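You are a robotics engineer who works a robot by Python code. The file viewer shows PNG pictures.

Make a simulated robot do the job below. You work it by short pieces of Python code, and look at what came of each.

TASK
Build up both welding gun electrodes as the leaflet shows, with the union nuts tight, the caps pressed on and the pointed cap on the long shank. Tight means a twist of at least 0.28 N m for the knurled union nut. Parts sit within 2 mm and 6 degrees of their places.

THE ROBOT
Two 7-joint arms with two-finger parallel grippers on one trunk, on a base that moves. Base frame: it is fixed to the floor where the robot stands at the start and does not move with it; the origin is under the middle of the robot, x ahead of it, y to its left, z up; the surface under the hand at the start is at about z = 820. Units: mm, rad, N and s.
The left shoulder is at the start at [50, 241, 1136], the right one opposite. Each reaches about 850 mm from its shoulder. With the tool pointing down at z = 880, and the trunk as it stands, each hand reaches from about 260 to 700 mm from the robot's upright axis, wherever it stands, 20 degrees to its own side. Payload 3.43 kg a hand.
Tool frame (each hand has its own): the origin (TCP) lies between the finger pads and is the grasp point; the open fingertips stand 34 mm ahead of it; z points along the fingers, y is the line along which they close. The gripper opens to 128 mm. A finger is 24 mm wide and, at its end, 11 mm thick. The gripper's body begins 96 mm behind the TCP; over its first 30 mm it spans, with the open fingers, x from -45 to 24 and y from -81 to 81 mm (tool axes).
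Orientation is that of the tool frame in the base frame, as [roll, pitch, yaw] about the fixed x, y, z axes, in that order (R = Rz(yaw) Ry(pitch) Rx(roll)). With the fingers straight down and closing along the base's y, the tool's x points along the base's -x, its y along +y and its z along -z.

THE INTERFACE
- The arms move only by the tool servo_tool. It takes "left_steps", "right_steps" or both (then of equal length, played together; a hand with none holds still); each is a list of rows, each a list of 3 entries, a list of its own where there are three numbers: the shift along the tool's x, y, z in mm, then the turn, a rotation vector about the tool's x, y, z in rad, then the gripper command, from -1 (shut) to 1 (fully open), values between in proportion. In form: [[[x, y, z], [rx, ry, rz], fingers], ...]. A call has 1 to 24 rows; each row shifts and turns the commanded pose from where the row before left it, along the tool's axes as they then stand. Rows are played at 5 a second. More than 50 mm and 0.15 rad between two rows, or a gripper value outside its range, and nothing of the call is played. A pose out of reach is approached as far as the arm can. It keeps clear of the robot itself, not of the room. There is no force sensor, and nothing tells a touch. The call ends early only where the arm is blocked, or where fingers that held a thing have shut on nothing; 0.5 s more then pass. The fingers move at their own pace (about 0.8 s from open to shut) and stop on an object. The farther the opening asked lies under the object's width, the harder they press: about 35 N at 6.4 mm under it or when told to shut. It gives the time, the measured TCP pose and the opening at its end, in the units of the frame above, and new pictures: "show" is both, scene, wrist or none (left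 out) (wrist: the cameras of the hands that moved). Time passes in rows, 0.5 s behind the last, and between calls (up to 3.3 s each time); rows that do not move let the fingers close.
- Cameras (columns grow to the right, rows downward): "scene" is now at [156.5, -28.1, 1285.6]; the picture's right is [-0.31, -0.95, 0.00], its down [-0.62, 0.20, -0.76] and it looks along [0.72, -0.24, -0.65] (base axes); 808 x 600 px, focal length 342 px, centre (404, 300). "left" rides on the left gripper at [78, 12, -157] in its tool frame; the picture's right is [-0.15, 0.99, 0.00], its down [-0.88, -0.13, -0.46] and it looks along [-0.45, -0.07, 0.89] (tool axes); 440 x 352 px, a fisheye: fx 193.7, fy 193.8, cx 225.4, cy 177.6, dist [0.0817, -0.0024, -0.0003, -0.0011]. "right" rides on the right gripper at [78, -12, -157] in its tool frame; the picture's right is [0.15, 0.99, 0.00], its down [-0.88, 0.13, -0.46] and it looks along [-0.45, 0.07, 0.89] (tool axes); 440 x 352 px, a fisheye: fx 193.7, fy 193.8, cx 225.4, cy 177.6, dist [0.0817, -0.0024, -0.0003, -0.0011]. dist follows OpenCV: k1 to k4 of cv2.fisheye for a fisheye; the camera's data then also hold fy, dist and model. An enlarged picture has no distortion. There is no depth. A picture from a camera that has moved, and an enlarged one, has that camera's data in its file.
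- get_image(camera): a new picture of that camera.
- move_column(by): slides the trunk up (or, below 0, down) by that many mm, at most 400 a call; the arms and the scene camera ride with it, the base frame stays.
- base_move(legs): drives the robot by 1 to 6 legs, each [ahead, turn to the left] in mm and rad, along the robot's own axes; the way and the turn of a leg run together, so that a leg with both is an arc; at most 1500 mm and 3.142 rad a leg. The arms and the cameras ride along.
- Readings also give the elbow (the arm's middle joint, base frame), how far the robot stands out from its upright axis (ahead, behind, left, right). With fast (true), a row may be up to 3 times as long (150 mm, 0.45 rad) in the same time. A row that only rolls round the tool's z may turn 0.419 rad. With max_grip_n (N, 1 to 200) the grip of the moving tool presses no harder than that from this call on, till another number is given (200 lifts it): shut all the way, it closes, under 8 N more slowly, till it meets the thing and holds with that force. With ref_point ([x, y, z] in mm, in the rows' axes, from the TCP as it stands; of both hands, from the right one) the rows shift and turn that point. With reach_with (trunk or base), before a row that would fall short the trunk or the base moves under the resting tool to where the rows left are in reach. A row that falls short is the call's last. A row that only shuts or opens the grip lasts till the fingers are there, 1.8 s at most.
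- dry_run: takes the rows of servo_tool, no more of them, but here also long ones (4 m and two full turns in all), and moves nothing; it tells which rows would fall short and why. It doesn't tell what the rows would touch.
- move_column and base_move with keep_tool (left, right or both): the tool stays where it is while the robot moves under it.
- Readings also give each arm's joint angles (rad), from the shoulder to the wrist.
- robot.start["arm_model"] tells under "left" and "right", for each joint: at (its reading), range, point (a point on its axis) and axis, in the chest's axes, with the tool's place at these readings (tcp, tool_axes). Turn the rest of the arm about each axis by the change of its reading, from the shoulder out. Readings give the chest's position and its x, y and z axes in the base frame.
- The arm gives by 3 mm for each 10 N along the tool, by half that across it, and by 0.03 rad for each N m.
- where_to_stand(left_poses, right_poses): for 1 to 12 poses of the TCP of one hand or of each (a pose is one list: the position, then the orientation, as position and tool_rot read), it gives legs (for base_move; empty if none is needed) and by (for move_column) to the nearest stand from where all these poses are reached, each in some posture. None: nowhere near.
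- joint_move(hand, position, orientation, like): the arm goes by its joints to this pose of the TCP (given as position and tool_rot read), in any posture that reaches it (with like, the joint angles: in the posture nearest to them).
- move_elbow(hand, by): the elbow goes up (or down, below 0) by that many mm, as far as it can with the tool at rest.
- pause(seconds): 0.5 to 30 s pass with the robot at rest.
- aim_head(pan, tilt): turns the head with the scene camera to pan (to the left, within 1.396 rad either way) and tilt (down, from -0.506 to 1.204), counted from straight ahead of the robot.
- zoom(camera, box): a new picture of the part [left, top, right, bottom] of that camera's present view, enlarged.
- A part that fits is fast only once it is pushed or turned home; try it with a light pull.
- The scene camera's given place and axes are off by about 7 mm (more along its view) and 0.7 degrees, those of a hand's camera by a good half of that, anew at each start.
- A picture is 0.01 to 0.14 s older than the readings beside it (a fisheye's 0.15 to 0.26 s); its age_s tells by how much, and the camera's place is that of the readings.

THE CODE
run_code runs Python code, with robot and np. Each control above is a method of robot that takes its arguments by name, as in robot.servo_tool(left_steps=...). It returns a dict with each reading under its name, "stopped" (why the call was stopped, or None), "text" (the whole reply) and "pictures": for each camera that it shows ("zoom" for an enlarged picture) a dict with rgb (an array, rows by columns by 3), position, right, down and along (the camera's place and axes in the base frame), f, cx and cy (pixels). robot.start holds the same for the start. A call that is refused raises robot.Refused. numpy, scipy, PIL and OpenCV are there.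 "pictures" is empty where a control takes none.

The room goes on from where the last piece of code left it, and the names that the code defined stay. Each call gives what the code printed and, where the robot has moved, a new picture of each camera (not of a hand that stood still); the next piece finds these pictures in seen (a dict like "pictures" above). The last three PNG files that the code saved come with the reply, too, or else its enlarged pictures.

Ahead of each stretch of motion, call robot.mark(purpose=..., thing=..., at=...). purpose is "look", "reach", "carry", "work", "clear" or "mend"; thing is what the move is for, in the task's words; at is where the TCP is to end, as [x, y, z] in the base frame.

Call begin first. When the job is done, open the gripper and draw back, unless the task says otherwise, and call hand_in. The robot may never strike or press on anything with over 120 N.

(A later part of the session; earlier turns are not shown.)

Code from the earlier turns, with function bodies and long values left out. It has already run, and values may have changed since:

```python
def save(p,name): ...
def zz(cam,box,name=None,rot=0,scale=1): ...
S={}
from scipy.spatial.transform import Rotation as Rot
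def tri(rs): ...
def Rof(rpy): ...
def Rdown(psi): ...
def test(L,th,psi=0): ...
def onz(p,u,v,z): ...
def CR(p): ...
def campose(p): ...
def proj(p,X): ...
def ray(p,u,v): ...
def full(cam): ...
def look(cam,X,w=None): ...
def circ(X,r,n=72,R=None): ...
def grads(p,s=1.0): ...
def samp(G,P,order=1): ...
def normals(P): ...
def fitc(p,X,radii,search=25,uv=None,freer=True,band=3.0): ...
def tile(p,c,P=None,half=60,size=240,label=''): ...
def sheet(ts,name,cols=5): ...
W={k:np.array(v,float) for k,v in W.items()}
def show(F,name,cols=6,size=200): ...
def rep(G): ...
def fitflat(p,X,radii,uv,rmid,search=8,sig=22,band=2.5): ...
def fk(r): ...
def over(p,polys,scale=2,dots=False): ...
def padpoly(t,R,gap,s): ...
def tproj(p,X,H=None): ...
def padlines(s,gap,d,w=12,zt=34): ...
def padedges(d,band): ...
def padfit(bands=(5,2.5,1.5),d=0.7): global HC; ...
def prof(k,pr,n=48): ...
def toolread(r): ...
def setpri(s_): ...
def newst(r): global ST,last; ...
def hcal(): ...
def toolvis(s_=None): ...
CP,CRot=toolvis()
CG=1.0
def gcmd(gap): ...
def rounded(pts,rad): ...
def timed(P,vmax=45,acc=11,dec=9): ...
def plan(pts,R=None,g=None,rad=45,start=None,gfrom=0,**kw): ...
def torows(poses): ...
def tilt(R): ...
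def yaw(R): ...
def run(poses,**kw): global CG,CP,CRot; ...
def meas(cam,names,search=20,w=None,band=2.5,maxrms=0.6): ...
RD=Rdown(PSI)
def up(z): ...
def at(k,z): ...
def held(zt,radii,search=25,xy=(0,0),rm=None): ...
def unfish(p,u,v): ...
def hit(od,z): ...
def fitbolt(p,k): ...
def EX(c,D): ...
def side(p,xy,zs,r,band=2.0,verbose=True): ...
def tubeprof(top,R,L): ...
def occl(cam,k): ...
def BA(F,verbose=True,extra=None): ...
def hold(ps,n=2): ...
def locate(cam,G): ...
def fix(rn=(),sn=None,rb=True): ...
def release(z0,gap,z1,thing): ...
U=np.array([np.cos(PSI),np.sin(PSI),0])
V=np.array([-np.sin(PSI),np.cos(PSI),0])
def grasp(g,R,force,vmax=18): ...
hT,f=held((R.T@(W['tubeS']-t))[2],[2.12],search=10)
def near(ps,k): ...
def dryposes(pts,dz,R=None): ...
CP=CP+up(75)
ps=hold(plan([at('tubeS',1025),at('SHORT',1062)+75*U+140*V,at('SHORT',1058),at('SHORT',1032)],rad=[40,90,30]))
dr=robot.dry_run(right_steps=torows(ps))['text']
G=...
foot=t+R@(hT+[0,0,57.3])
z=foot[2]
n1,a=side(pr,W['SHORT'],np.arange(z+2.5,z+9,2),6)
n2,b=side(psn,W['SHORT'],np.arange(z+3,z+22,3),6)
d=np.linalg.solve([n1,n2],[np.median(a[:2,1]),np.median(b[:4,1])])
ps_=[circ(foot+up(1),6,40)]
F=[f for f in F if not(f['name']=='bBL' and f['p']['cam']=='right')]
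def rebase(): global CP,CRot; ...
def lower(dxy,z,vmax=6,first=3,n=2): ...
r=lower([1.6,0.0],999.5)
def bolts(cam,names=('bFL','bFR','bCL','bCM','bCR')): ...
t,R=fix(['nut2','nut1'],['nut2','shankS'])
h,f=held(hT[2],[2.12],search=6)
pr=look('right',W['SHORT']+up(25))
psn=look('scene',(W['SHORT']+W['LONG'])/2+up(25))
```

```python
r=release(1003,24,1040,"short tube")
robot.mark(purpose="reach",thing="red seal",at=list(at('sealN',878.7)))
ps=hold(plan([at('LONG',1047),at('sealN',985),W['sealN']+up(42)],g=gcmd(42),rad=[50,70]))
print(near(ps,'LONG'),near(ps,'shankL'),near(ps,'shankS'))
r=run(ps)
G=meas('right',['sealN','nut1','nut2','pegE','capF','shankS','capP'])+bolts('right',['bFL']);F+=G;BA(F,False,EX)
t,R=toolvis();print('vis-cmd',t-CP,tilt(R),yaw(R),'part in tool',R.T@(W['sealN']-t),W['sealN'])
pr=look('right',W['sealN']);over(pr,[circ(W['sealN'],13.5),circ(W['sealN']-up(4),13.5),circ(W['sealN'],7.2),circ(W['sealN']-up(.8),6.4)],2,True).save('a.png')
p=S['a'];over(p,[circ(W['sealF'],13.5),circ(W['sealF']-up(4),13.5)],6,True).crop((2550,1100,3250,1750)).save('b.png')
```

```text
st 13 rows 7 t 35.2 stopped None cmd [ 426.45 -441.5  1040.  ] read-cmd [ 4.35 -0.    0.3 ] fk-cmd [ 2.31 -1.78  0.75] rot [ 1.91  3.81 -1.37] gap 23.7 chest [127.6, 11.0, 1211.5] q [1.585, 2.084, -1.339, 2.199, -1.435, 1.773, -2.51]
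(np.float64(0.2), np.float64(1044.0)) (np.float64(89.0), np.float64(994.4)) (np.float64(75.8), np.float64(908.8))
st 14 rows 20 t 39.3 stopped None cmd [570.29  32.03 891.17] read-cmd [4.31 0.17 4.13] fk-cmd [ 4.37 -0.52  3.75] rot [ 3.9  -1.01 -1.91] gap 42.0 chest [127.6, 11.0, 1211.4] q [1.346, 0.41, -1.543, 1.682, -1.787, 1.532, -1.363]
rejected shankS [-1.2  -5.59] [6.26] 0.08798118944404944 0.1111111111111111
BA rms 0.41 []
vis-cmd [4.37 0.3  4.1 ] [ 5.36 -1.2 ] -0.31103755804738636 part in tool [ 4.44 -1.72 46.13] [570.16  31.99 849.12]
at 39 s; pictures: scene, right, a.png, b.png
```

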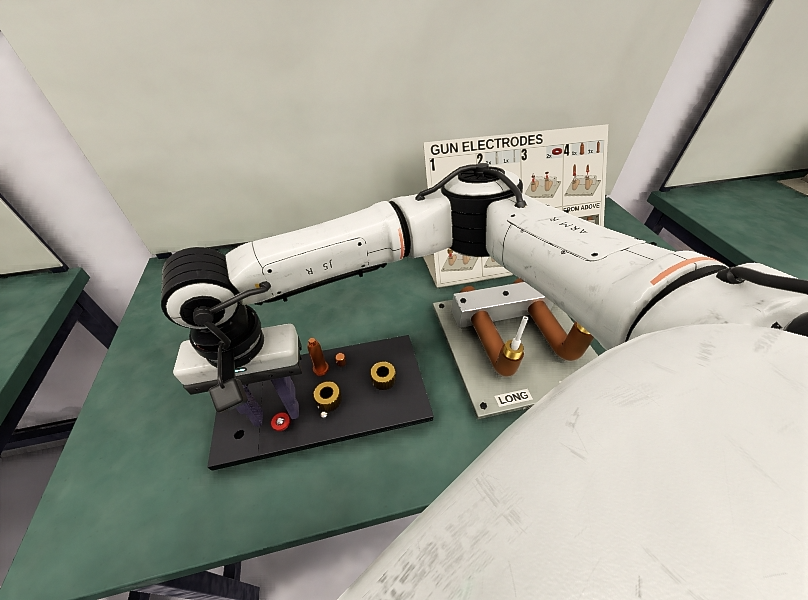

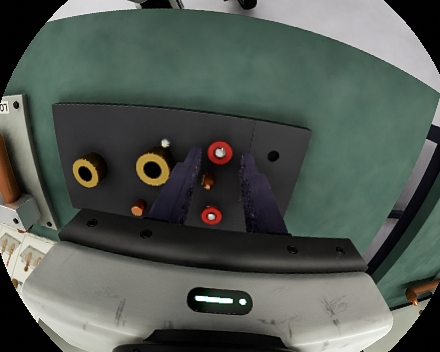

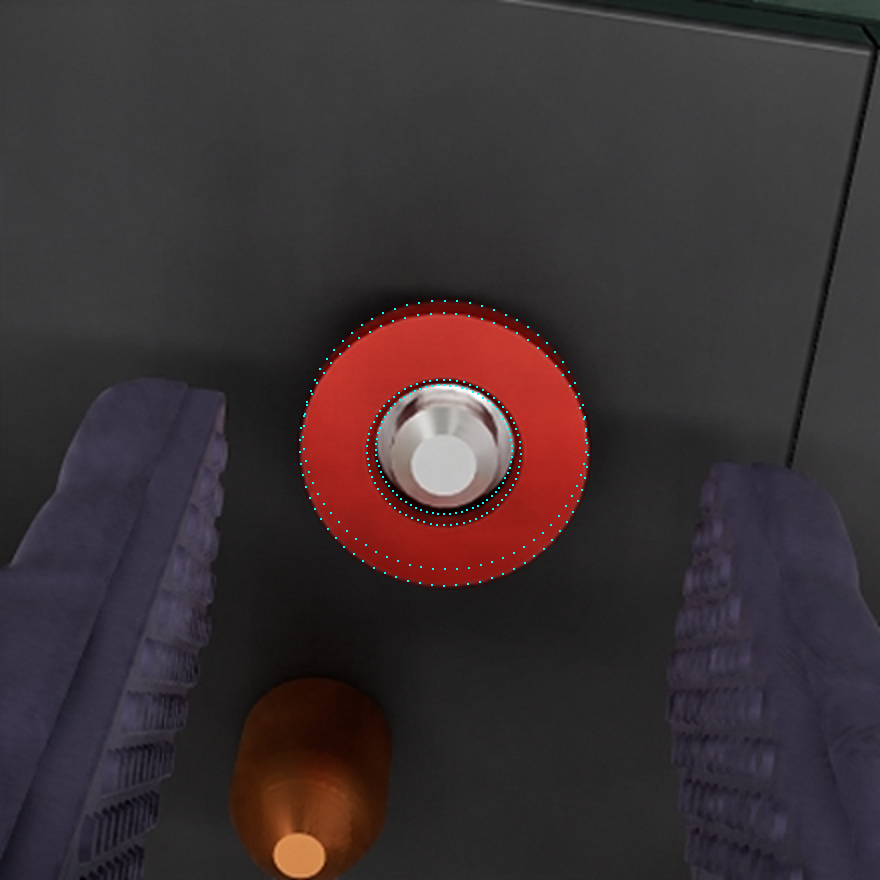

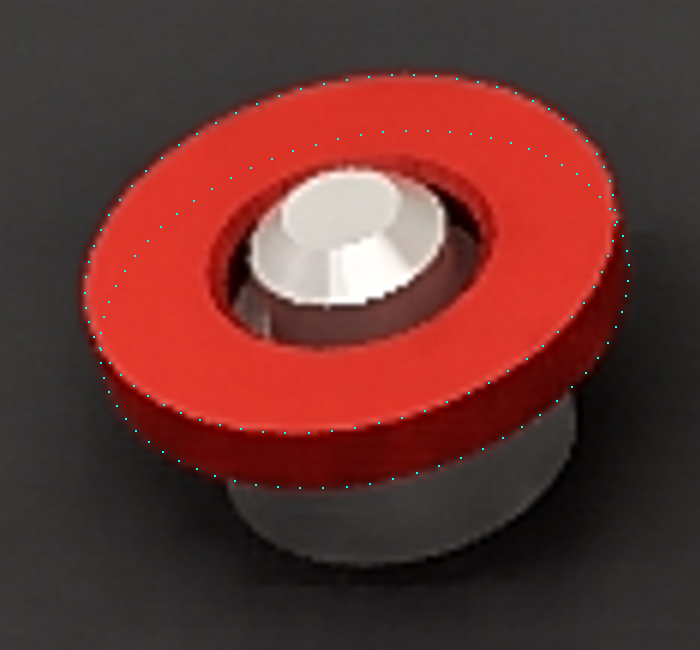

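```python
CRot=Rot.from_rotvec([.001,-.0015,-.0015]).as_matrix()@RD
def rebase():
    global CP
    CP=toolvis()[0]
rebase()
r=grasp(W['sealN']-R@[0,0,29.7],None,14,vmax=10)
t,R=fix(['nut1','nut2','pegE','capP'],rb=False)
hS,f=held((R.T@(W['sealN']-t))[2],[13.5],search=10);print(R.T@(W['sealN']-t))
over(f['p'],[circ(t+R@hS,13.5)],2,True).save('a.png')
locate('scene',meas('scene',['nut2','nut1','shankL','capF'])+bolts('scene',('bFL','bCL','bBL')))
over(look('scene',W['sealN']),[circ(W['sealN'],13.5)],1.5,True).save('b.png')
```

```text
Traceback (most recent call last):
  File "code30", line 6, in <module>
    r=grasp(W['sealN']-R@[0,0,29.7],None,14,vmax=10)
  File "code25", line 5, in grasp
    return run(ps,max_grip_n=force)
  File "code16", line 47, in run
    r=robot.servo_tool(right_steps=torows(poses),**kw);CP,CRot,CG=poses[-1];newst(r);CMD[ST]=(CP,CRot)
                                   ~~~~~~^^^^^^^
  File "code16", line 41, in torows
    rows.append([[float(x) for x in R.T@(q-p)],[float(x) for x in Rot.from_matrix(R.T@Rq).as_rotvec()],float(g)]);p,R=q,Rq
                                                                                  ~~~^~~
ValueError: matmul: Input operand 1 does not have enough dimensions (has 0, gufunc core with signature (n?,k),(k,m?)->(n?,m?) requires 1)
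at 39 s; pictures: none, as the robot has not moved
```

```python
r=grasp(W['sealN']-R@[0,0,29.7],CRot,14,vmax=10)
t,R=fix(['nut1','nut2','pegE','capP'],rb=False)
hS,f=held((R.T@(W['sealN']-t))[2],[13.5],search=10);print(R.T@(W['sealN']-t))
over(f['p'],[circ(t+R@hS,13.5)],2,True).save('a.png')
locate('scene',meas('scene',['nut2','nut1','shankL','capF'])+bolts('scene',('bFL','bCL','bBL')))
over(look('scene',W['sealN']),[circ(W['sealN'],13.5)],1.5,True).save('b.png')
```

```text
st 15 rows 6 t 41.7 stopped None cmd [570.    32.03 878.82] read-cmd [ 0.   -0.63  0.08] fk-cmd [-0.82 -1.83 -0.94] rot [-3.   -3.53  4.57] gap 26.1 chest [127.6, 11.0, 1211.4] q [1.318, 0.412, -1.564, 1.689, -1.817, 1.506, -1.353]
locate right ['nut1', 'nut2', 'pegE', 'capP'] [-1.08 -0.14 -0.49  1.8   0.49  0.62] max res 1.1
tcp [568.86  31.59 878.34] vis-cmd [-1.14 -0.44 -0.48] tilt [ 4.55 -0.18] yaw -0.3103
held [-1.1   0.14 29.22] uv [219.56 228.69] r [13.49] rms 0.36 0.9722222222222222
[-0.99  0.75 29.22]
locate scene ['nut2', 'nut1', 'shankL', 'capF', 'bFL', 'bCL'] [ 0.01  0.16 -0.02 -0.15  0.02  0.03] max res 0.8
at 42 s; pictures: scene, right, a.png, b.png
```

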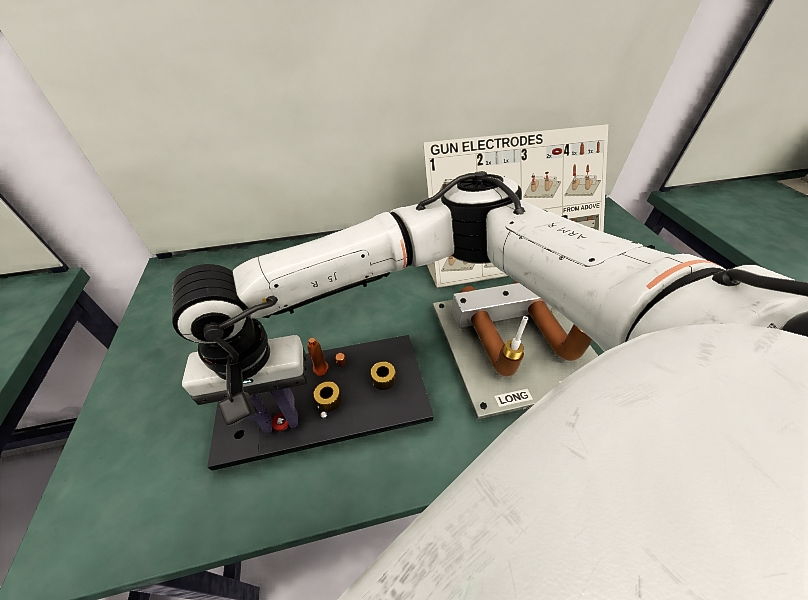

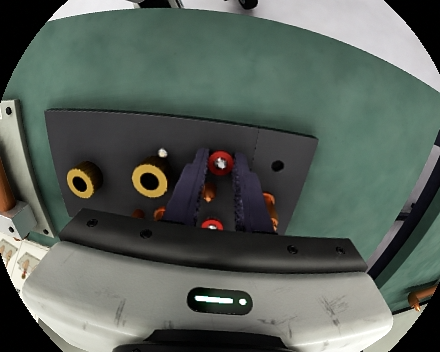

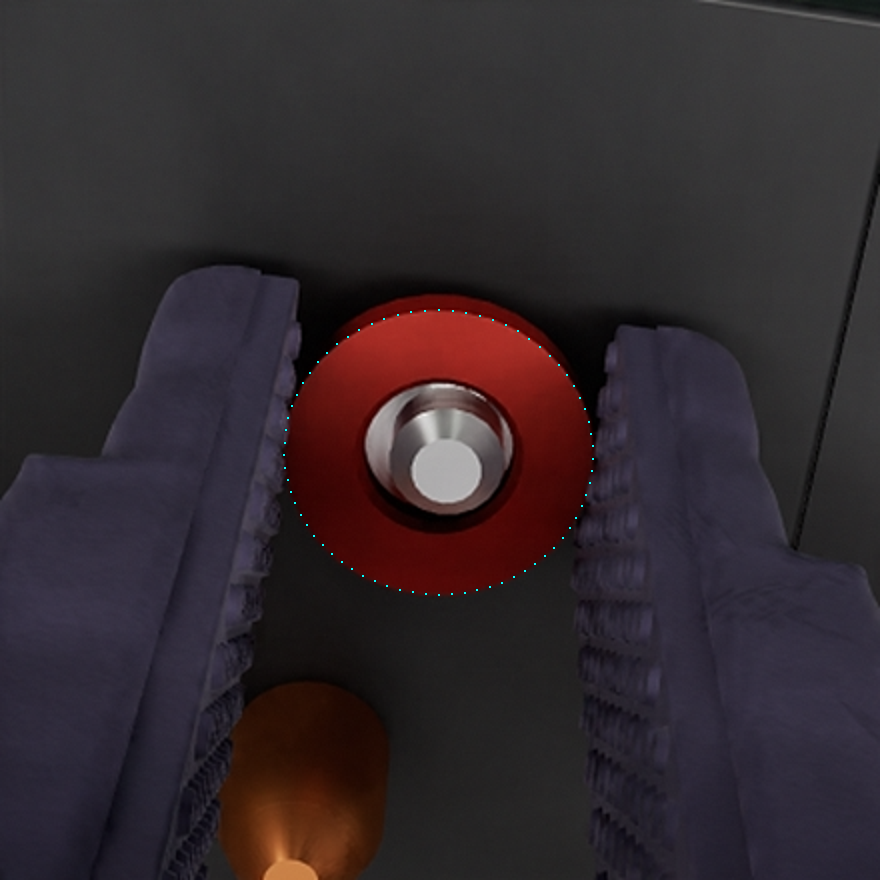

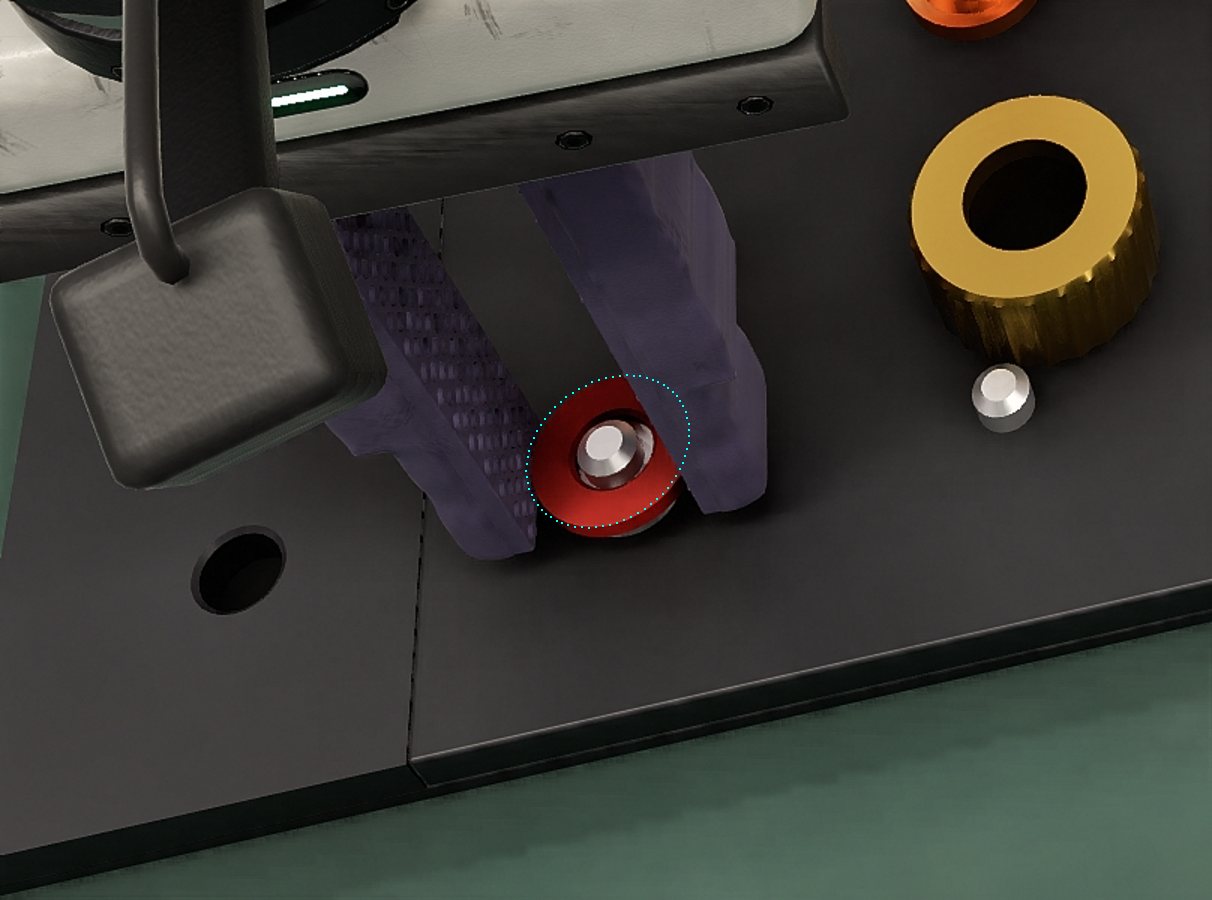

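```python
rebase()
def tcpfor(k,h,dz,R_=None):
    """TCP that brings the held point h (tool frame) to dz above feature k"""
    return W[k]+up(dz)-(toolvis()[1] if R_ is None else R_)@h
e=tcpfor('LONG',hS,67.3+12)
robot.mark(purpose="carry",thing="red seal",at=list(tcpfor('LONG',hS,4.5)))
ps=hold(plan([np.r_[CP[:2],975],e+up(32),e],rad=[60,30]))
r=run(ps)
t,R=fix(['nut2','nut1','shankL'],['nut2','shankS'])
h,f=held(hS[2],[13.5],search=10);print('seal-LONG',t+R@h-W['LONG'])
ov=[circ(t+R@h,13.5),circ(t+R@(h+up(4)),13.5),circ(W['LONG']+up(67.3),3.5,24)]
over(f['p'],ov,2,True).save('a.png');over(look('scene',(W['SHORT']+W['LONG'])/2+up(40)),ov+[circ(W['SHORT']+up(37.3),3.5,24)],2,True).save('b.png')
```

```text
st 16 rows 18 t 45.4 stopped None cmd [ 461.23 -326.9  1027.75] read-cmd [ 1.17 -2.5  -0.05] fk-cmd [ 1.1  -1.91  0.05] rot [-2.97 -3.62  4.35] gap 26.1 chest [127.6, 12.2, 1210.4] q [1.531, 1.778, -1.316, 2.361, -1.415, 1.714, -2.042]
locate right ['nut2', 'nut1', 'shankL', 'bFL', 'bFR', 'bCR'] [ 0.16  0.74  0.24 -0.91  1.14  0.77] max res 1.3
locate scene ['nut2', 'shankS', 'bFL', 'bCL', 'bCM'] [ 0.23  0.24  0.07 -0.21  0.31 -0.  ] max res 0.6
tcp [ 462.4  -328.74 1027.86] vis-cmd [ 1.16 -1.84  0.12] tilt [ 3.99 -2.86] yaw -0.3104
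held [-1.12  0.1  29.22] uv [219.28 228.76] r [13.49] rms 0.36 0.9166666666666666
seal-LONG [ 1.15 -1.97 79.42]
at 45 s; pictures: scene, right, a.png, b.png
```

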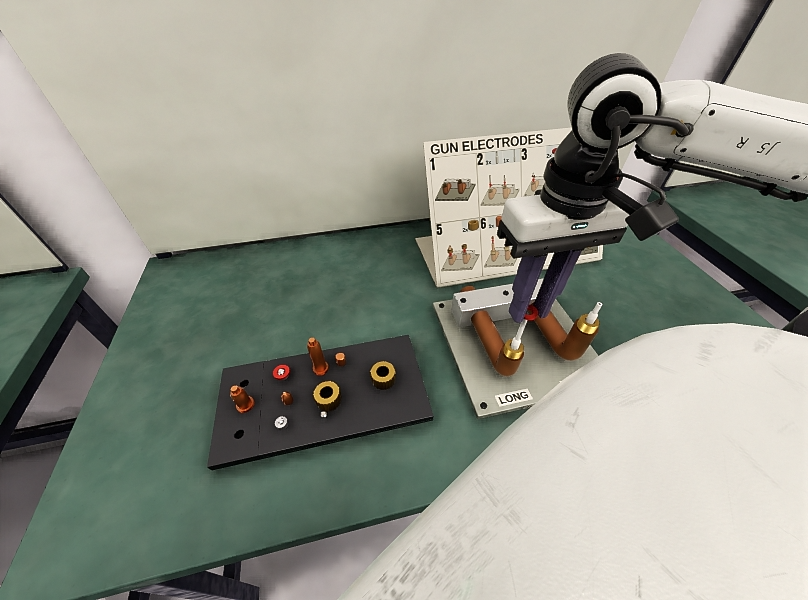

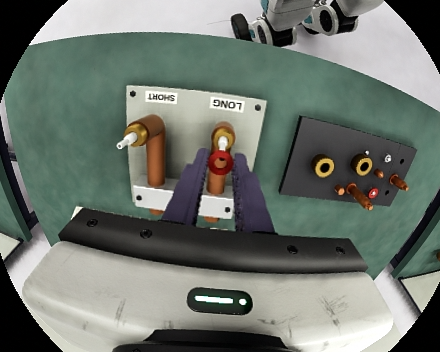

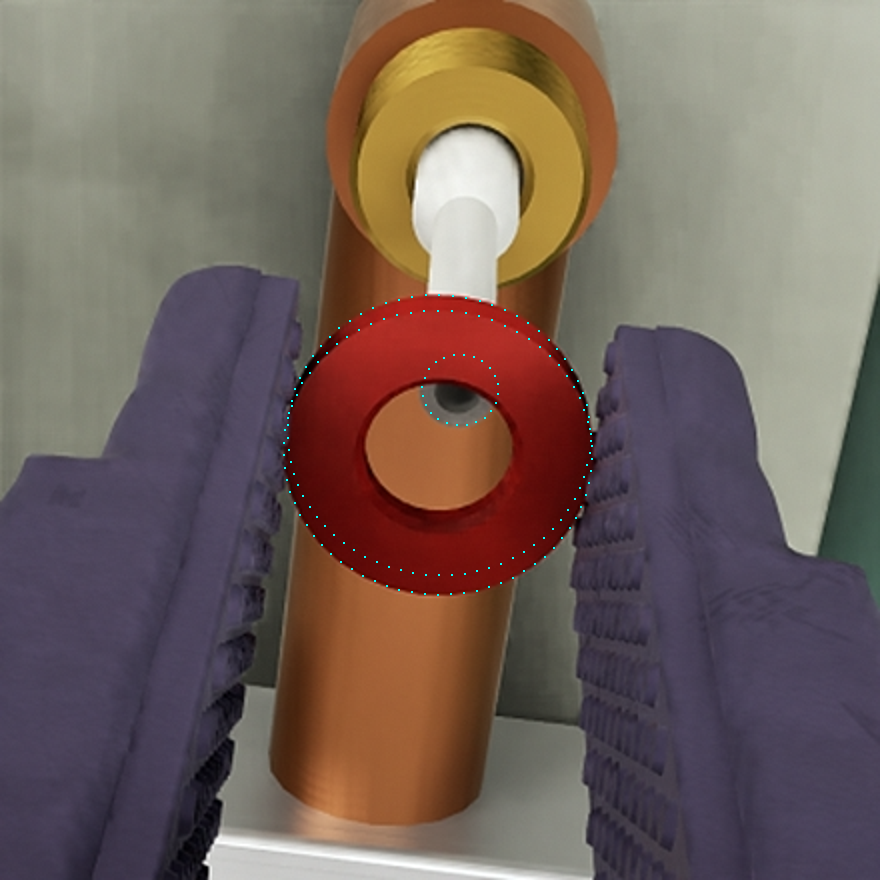

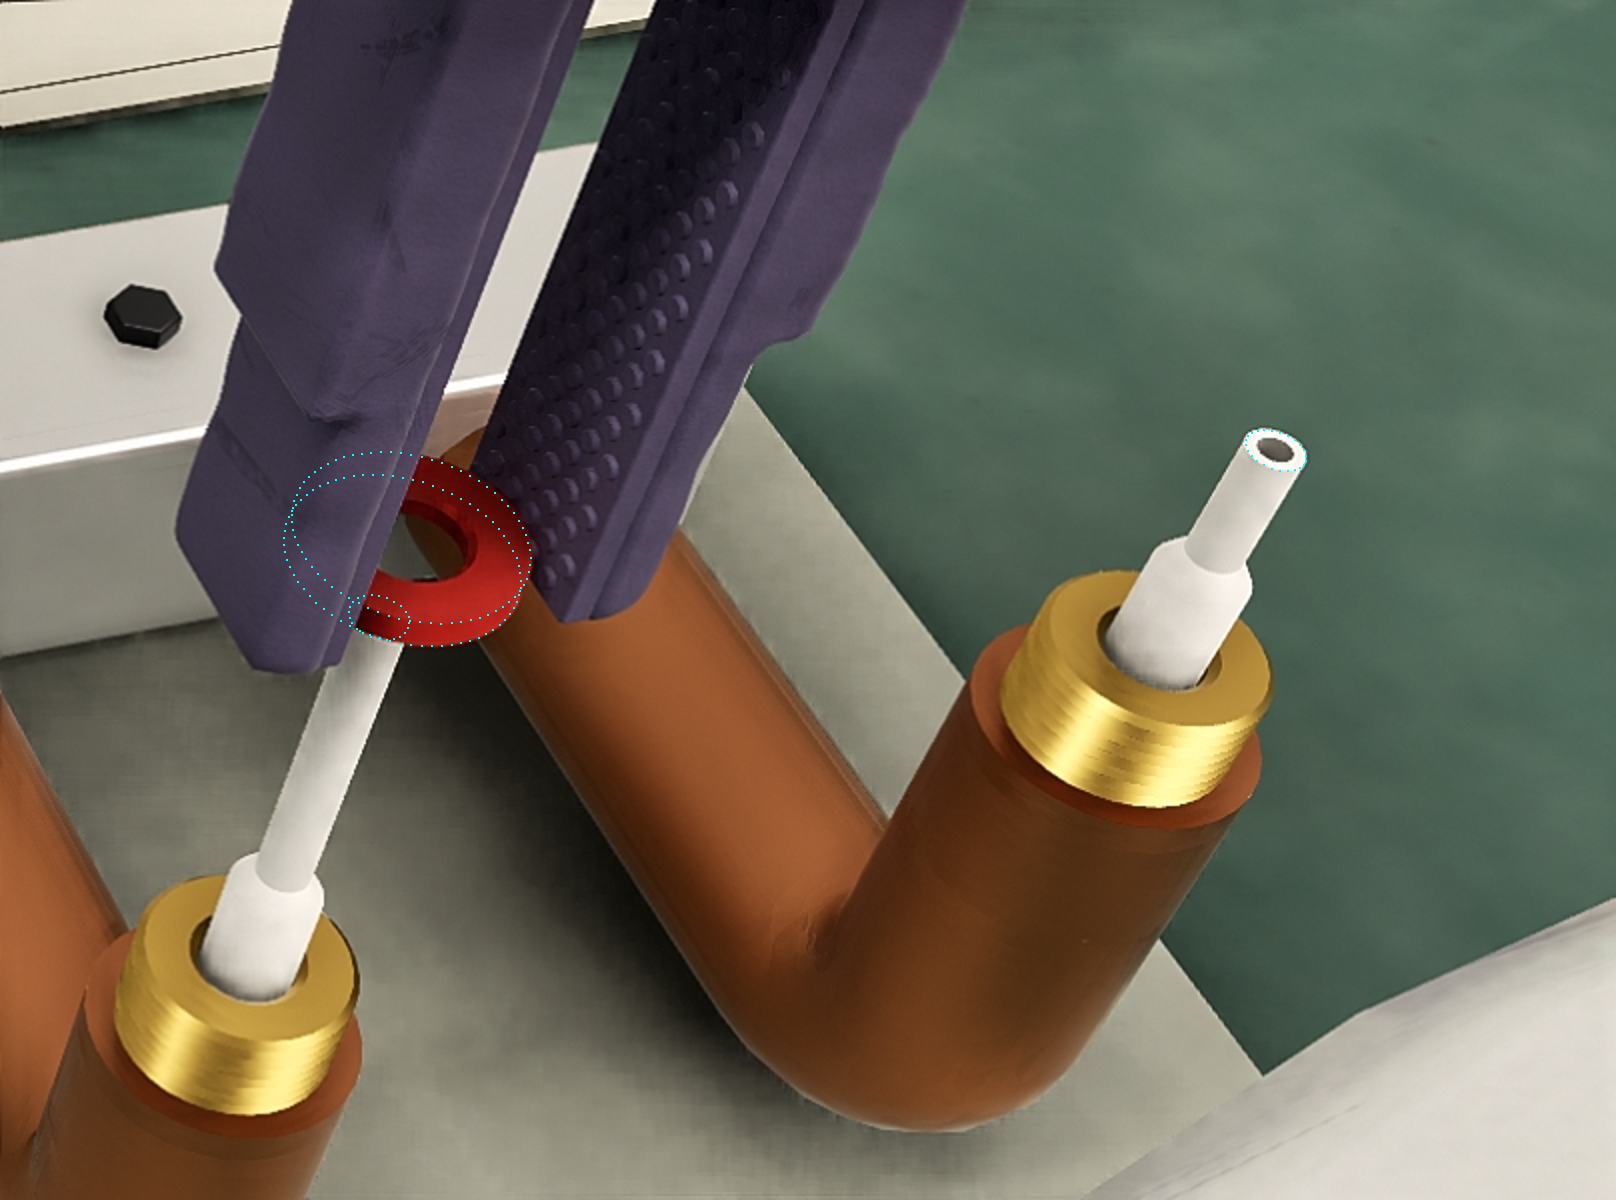

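```python
CRot=Rot.from_matrix([toolvis(s)[1] for s in(9,11,14,15,16)]).mean().as_matrix();print(tilt(CRot),yaw(CRot))
rebase();d=t+R@h-W['LONG']
r=lower(-d[:2],CP[2]-d[2]+24,vmax=13,first=5)
t,R=fix(['nut2','nut1','shankL'],['nut2','shankS'])
h,f=held(hS[2],[13.5],search=10);d=t+R@h-W['LONG'];print('seal-LONG',d)
ov=[circ(t+R@h,13.5),circ(t+R@(h+up(4)),13.5),circ(W['LONG']+up(67.3),3.5,24),circ(W['LONG'],13.3)]
over(f['p'],ov,2,True).save('a.png');over(look('scene',W['LONG']+up(20)),ov,1.5,True).save('b.png')
```

```text
[ 4.2  -2.42] -0.3103441965931124
st 17 rows 12 t 47.9 stopped None cmd [ 461.24 -326.77  972.45] read-cmd [-0.54  1.27  0.45] fk-cmd [-1.04  1.15 -0.23] rot [ 1.11 -1.44 -0.19] gap 26.1 chest [127.7, 12.2, 1210.4] q [1.414, 1.796, -1.442, 2.393, -1.569, 1.525, -2.039]
locate right ['nut2', 'nut1', 'shankL', 'bFL', 'bFR'] [-0.11 -0.37 -0.2  -0.82  0.91 -0.44] max res 1.5
locate scene ['nut2', 'shankS', 'bFL', 'bCL', 'bBL'] [ 0.05  0.12 -0.04 -0.07 -0.05  0.14] max res 0.7
tcp [ 460.44 -326.04  972.65] vis-cmd [-0.81  0.74  0.2 ] tilt [ 4.73 -2.14] yaw -0.311
held [-1.11  0.12 29.22] uv [219.45 228.73] r [13.5] rms 0.35 0.8333333333333334
seal-LONG [-0.78  0.79 24.2 ]
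at 48 s; pictures: scene, right, a.png, b.png
```

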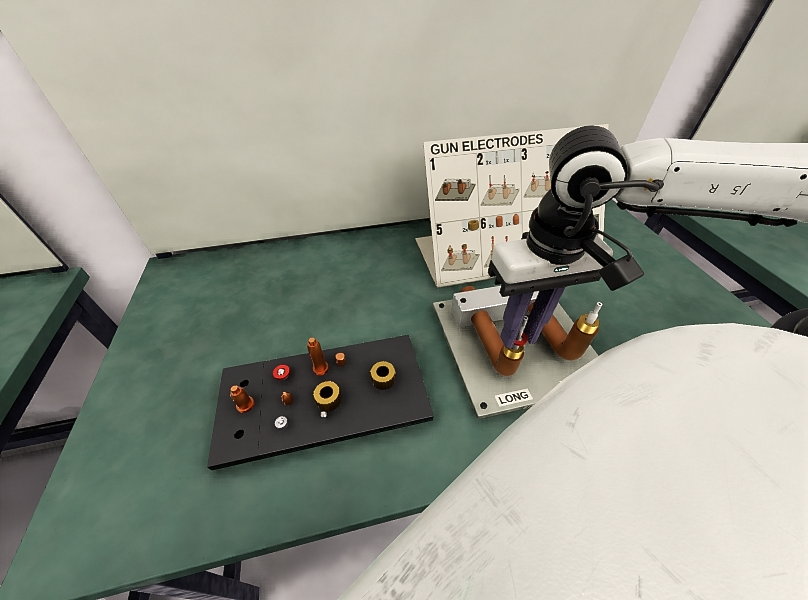

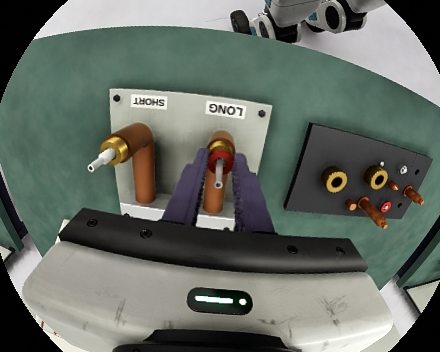

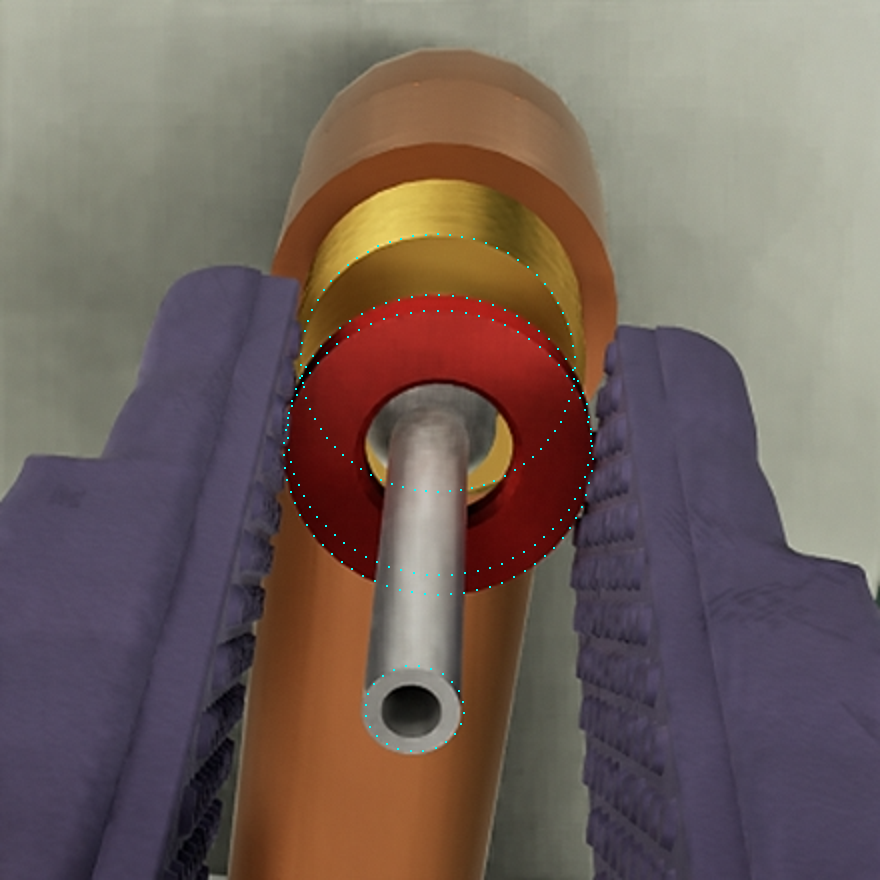

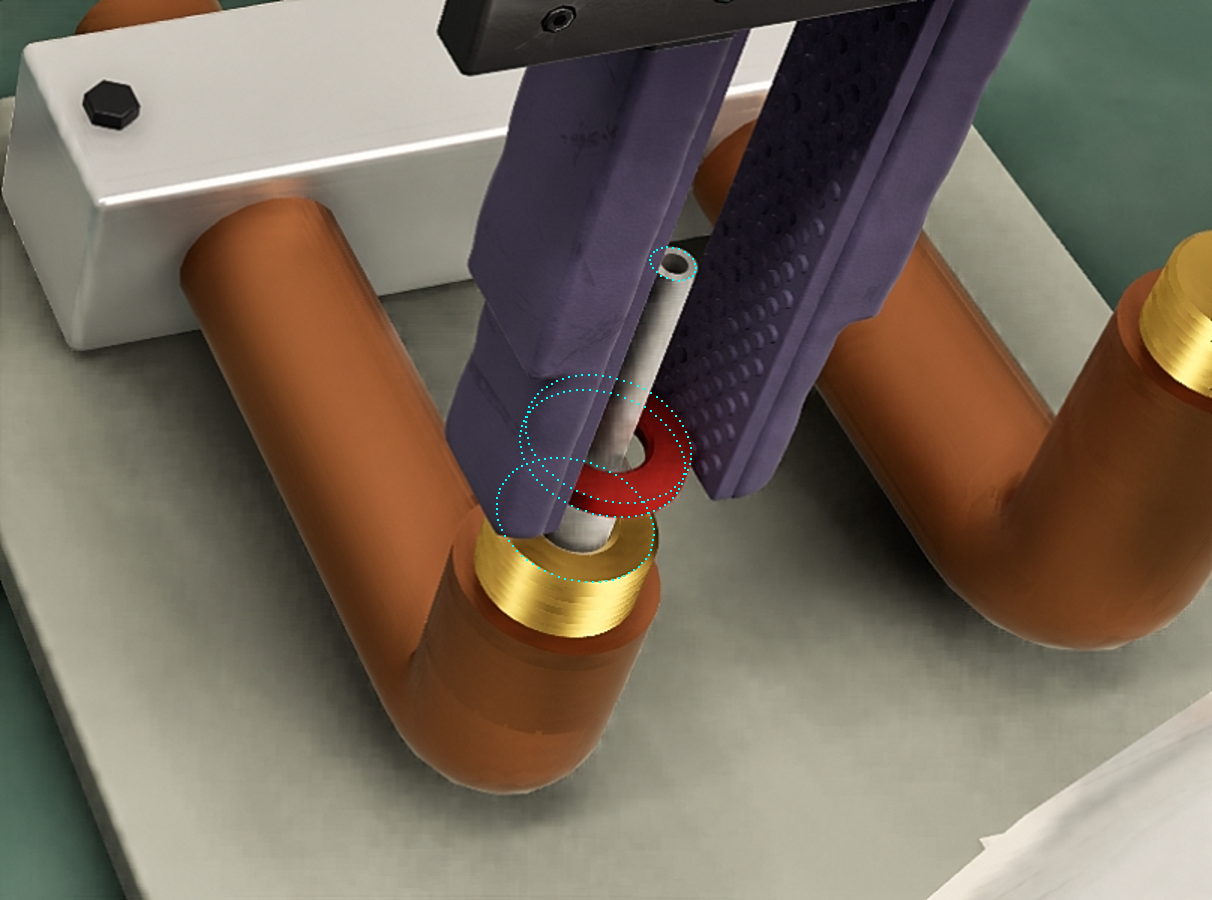

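```python
rebase()
r=lower(-0.85*d[:2],CP[2]-d[2]+3.0,vmax=5,first=2.5)
t,R=fix(['nut2','nut1','shankL'],['nut2','shankS'])
h,f=held(hS[2],[13.5],search=10);d=t+R@h-W['LONG'];print('seal-LONG',d)
ov=[circ(W['LONG']+up(4),13.5),circ(W['LONG']+up(67.3),3.5,24)]
over(f['p'],ov,2,True).save('a.png');over(look('scene',W['LONG']+up(20)),ov,1.5,True).save('b.png')
```

```text
st 18 rows 9 t 49.8 stopped None cmd [ 461.11 -326.71  951.45] read-cmd [-0.11 -0.69  2.75] fk-cmd [-0.56  0.62  2.52] rot [-0.97 -0.98  0.17] gap 26.1 chest [127.3, 12.5, 1210.5] q [1.372, 1.789, -1.482, 2.388, -1.625, 1.466, -2.033]
locate right ['nut2', 'nut1', 'shankL', 'bFL', 'bFR'] [-0.16  1.06 -0.15 -0.49  0.05 -1.34] max res 1.6
locate scene ['nut2', 'shankS', 'bFL', 'bCL'] [ 0.14  0.12  0.08 -0.14  0.28  0.09] max res 0.6
tcp [ 460.81 -326.52  954.06] vis-cmd [-0.3   0.18  2.61] tilt [ 5.13 -3.89] yaw -0.3115
held [-1.11  0.13 29.22] uv [219.46 228.75] r [13.51] rms 0.32 0.8194444444444444
seal-LONG [-0.4   0.25  5.61]
at 50 s; pictures: scene, right, a.png, b.png
```

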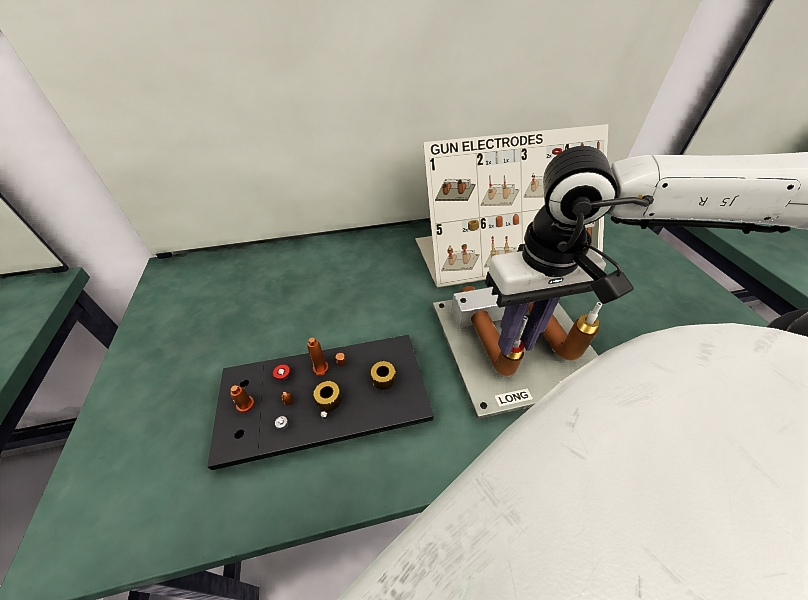

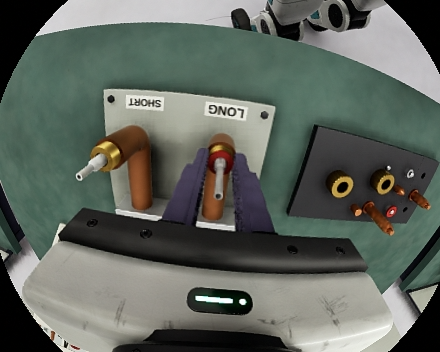

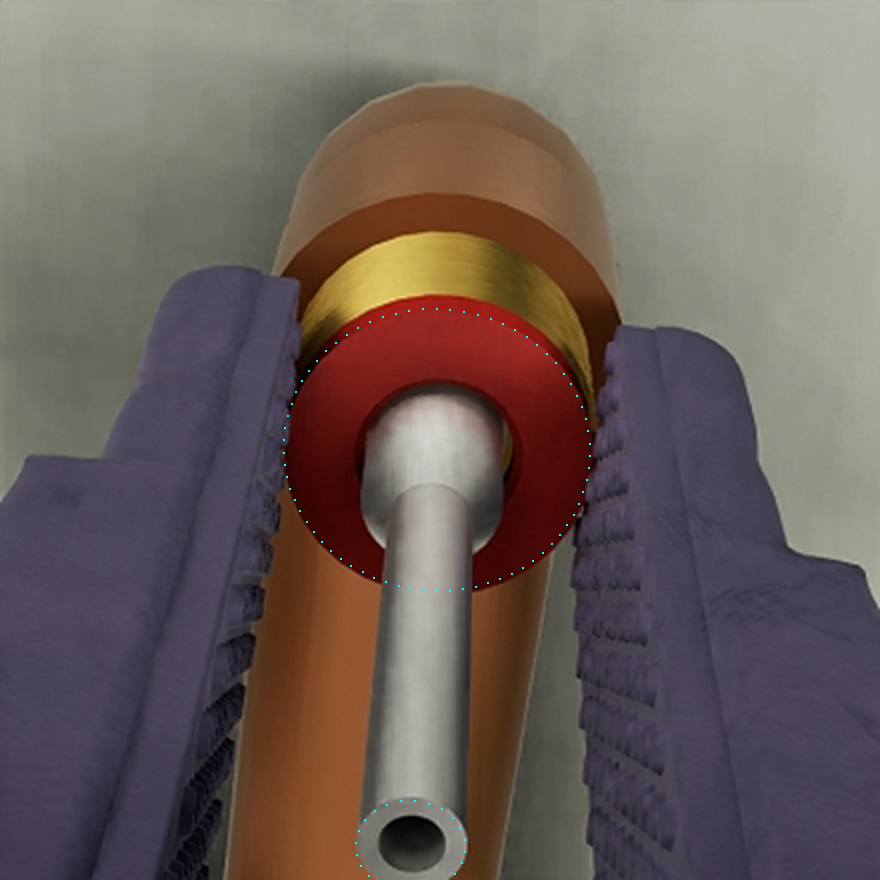

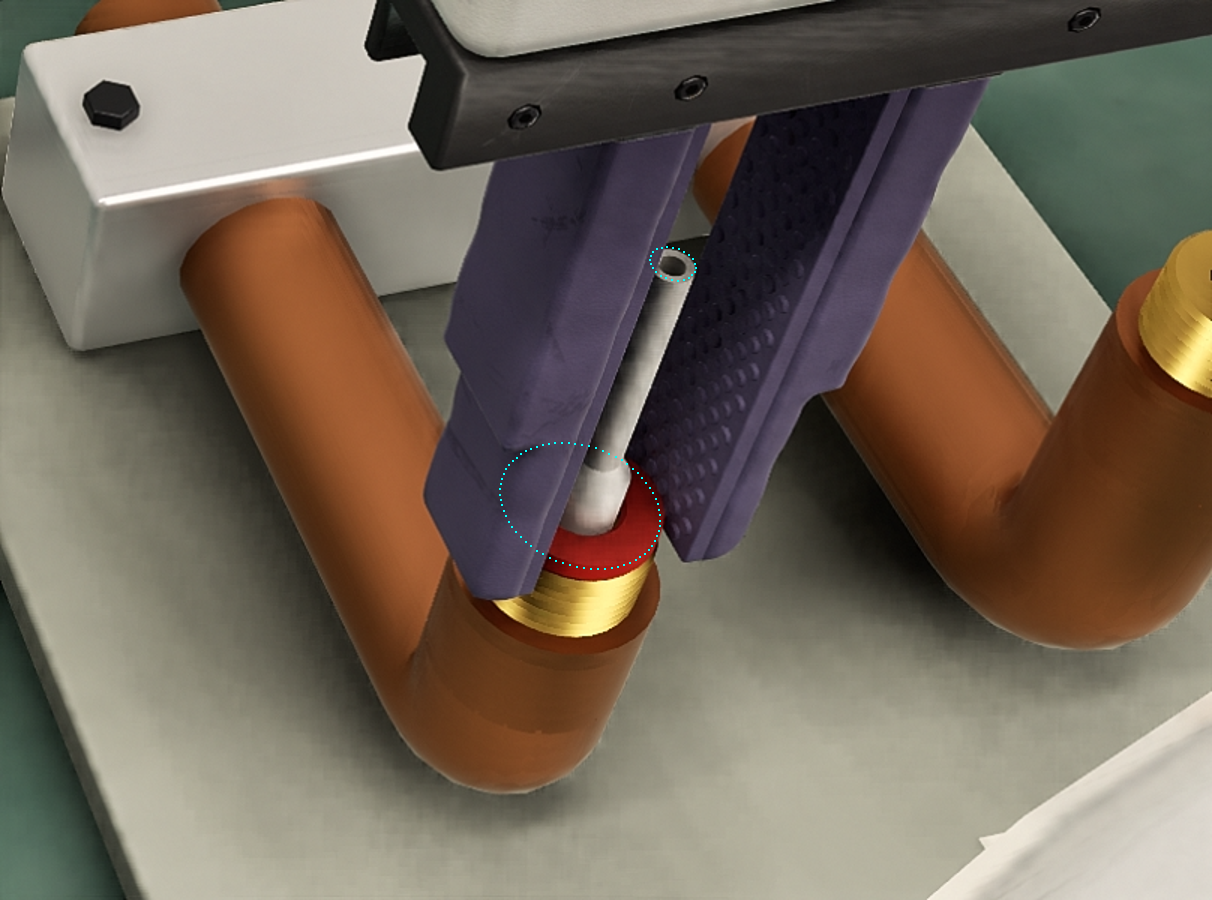

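```python
robot.mark(purpose="clear",thing="red seal",at=[float(CP[0]),float(CP[1]),1035.])
c=np.r_[CP[:2],953.3]
r=run([(c,CRot,CG),(c,CRot,gcmd(42)),(c,CRot,gcmd(42))])
t,R=fix(['nut2','nut1','shankL'],['nut2','shankS'])
def two(X,radii,search=8,rm=None):
    fs=[]
    for cam in('right','scene'):
        p=look(cam,X);f=fitc(p,X,radii,search=search,band=2)
        if rm: f=fitflat(p,X,radii,f['uv'],rm,sig=14,search=3)
        f['name']='two';fs.append(f)
    Y,e=tri([ray(f['p'],*f['uv']) for f in fs]);print('two: off',Y-X,'miss',np.array(e),[(f['r'],round(f['rms'],2),round(f['frac'],2)) for f in fs]);return Y,fs
Y,fs=two(W['LONG']+up(4),[13.5],search=4)
ov=[circ(W['LONG']+up(4),13.5,48),circ(W['LONG'],13.5,48)]
sheet([tile(f['p'],f['uv'],proj(f['p'],np.vstack(ov)),half=90,size=720) for f in fs],'a.png')
```

```text
st 19 rows 3 t 50.9 stopped None cmd [ 461.11 -326.71  953.3 ] read-cmd [-0.21 -0.69  0.8 ] fk-cmd [-0.47  0.65  0.34] rot [-0.75 -0.77  0.17] gap 42.1 chest [127.7, 12.2, 1210.4] q [1.372, 1.789, -1.482, 2.389, -1.625, 1.466, -2.032]
locate right ['nut2', 'nut1', 'shankL', 'bFL', 'bFR'] [-0.01  1.04 -0.16 -0.72  0.23 -1.12] max res 1.3
locate scene ['nut2', 'shankS', 'bFL', 'bCL'] [ 0.2   0.19  0.06 -0.14  0.25  0.05] max res 0.6
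tcp [ 460.83 -326.56  953.94] vis-cmd [-0.27  0.15  0.64] tilt [ 4.73 -3.9 ] yaw -0.3113
two: off [ 0.68 -0.3  -0.05] miss [0. 0.] [(array([13.5]), np.float64(0.2), np.float64(0.92)), (array([13.47]), np.float64(0.29), np.float64(0.65))]
at 51 s; pictures: scene, right, a.png
```

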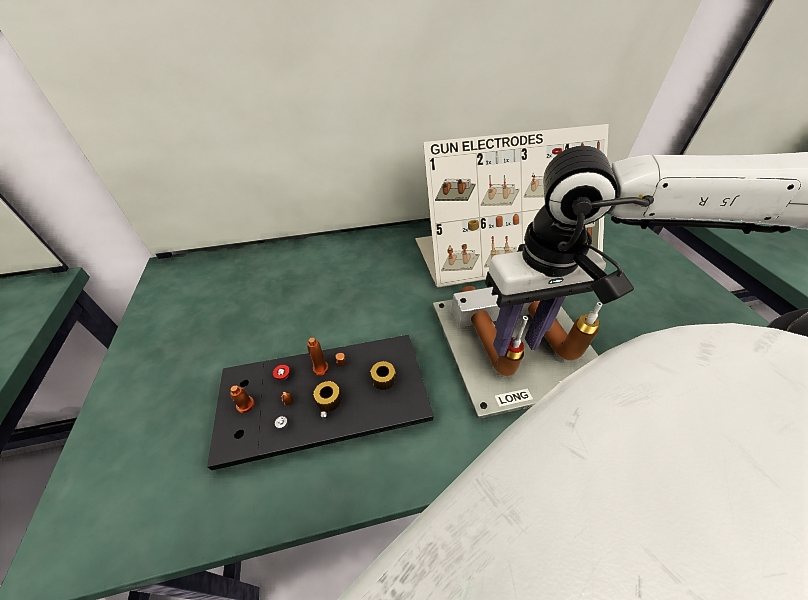

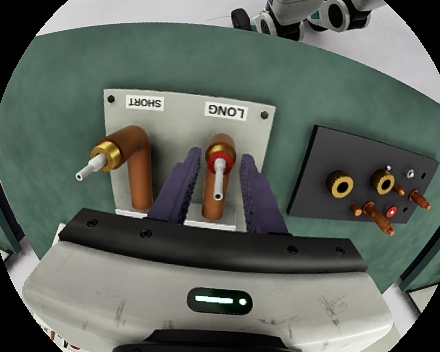

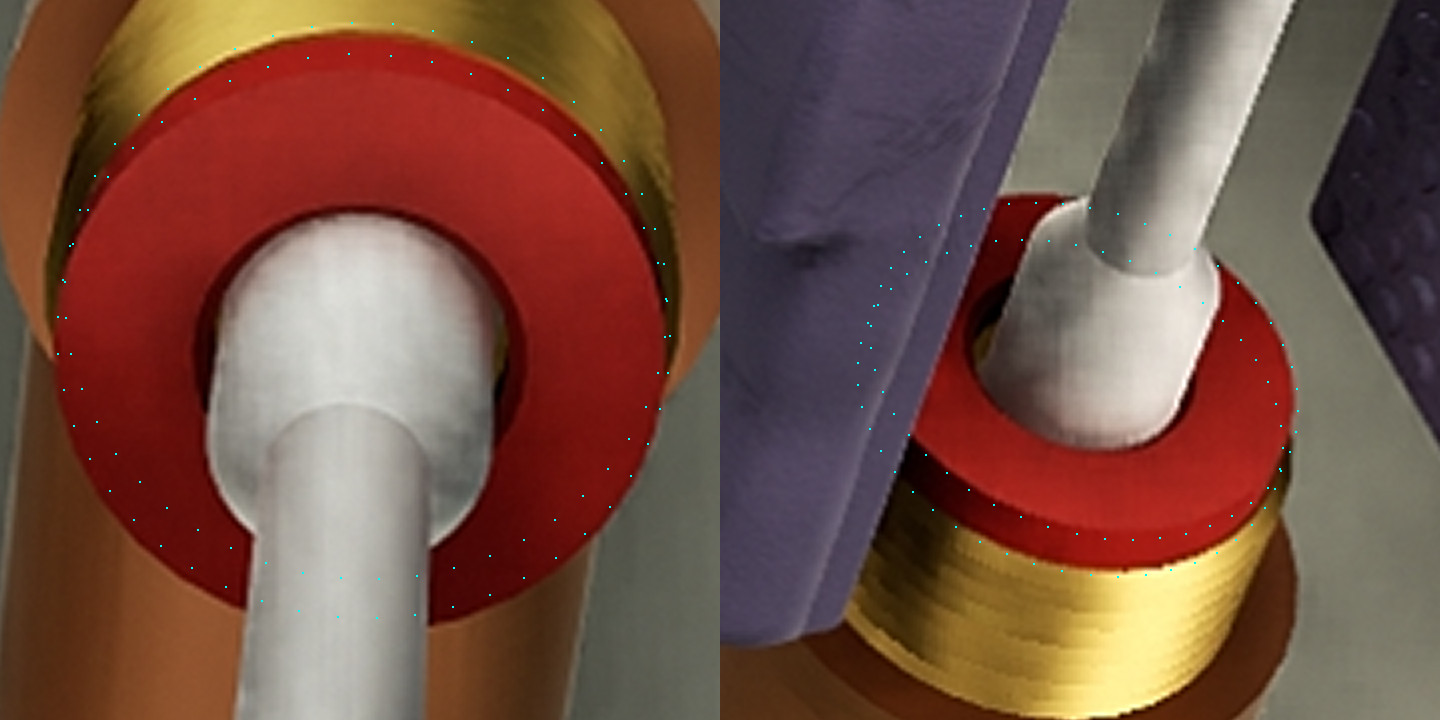

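```python
rebase()
r=run(plan([np.r_[CP[:2],1035]],acc=12,dec=16))
robot.mark(purpose="reach",thing="red seal",at=list(W['sealF']+up(30.4)))
ps=hold(plan([at('sealF',1015),W['sealF']+up(42)],rad=55))
print(near(ps,'shankL'),near(ps,'shankS'))
r=run(ps)
G=meas('right',['sealF','nut1','nut2','pegE','shankS','capP','shankL'])+bolts('right',['bFL']);F+=G;BA(F,False,EX)
t,R=toolvis();print('vis-cmd',t-CP,tilt(R),yaw(R),'part in tool',R.T@(W['sealF']-t),W['sealF'])
locate('scene',meas('scene',['nut2','nut1','pegE'])+bolts('scene',('bFL','bCL','bBL')))
p=look('scene',W['LONG']);f=fitc(p,W['LONG']+up(4),[13.5],search=4);print(hit(ray(p,*f['uv']),W['LONG'][2]+4)-W['LONG'],f['r'],f['rms'])
tile(p,f['uv'],proj(p,np.vstack([circ(W['LONG']+up(4),13.5,48),circ(W['LONG'],13.5,48)])),half=90,size=720).save('a.png')
```

```text
st 20 rows 5 t 52.3 stopped None cmd [ 460.83 -326.56 1035.  ] read-cmd [ 1.47 -0.84  0.4 ] fk-cmd [ 1.45 -0.77  0.52] rot [-0.33 -1.54 -0.05] gap 42.1 chest [127.7, 12.2, 1210.4] q [1.485, 1.773, -1.243, 2.36, -1.391, 1.726, -2.033]
(np.float64(14.6), np.float64(1017.9)) (np.float64(72.6), np.float64(959.4))
st 21 rows 18 t 55.9 stopped None cmd [655.93   4.97 891.17] read-cmd [-0.03 -3.07  0.33] fk-cmd [ 1.41 -2.05  1.07] rot [ 4.1  -0.47 -2.36] gap 42.1 chest [128.4, 12.5, 1211.5] q [1.354, 0.422, -1.51, 1.408, -1.765, 1.508, -1.649]
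BA rms 0.44 []
vis-cmd [ 0.12 -2.27  0.99] [4.19 0.81] -0.31146303097705896 part in tool [ 1.02  1.75 43.12] [655.8    4.71 849.04]
locate scene ['nut2', 'nut1', 'pegE', 'bFL', 'bCL'] [ 0.01 -0.03  0.24  0.15  0.2   0.27] max res 1.0
[ 0.66 -0.29  4.  ] [13.49] 0.24048149334297014
at 56 s; pictures: scene, right, a.png
```

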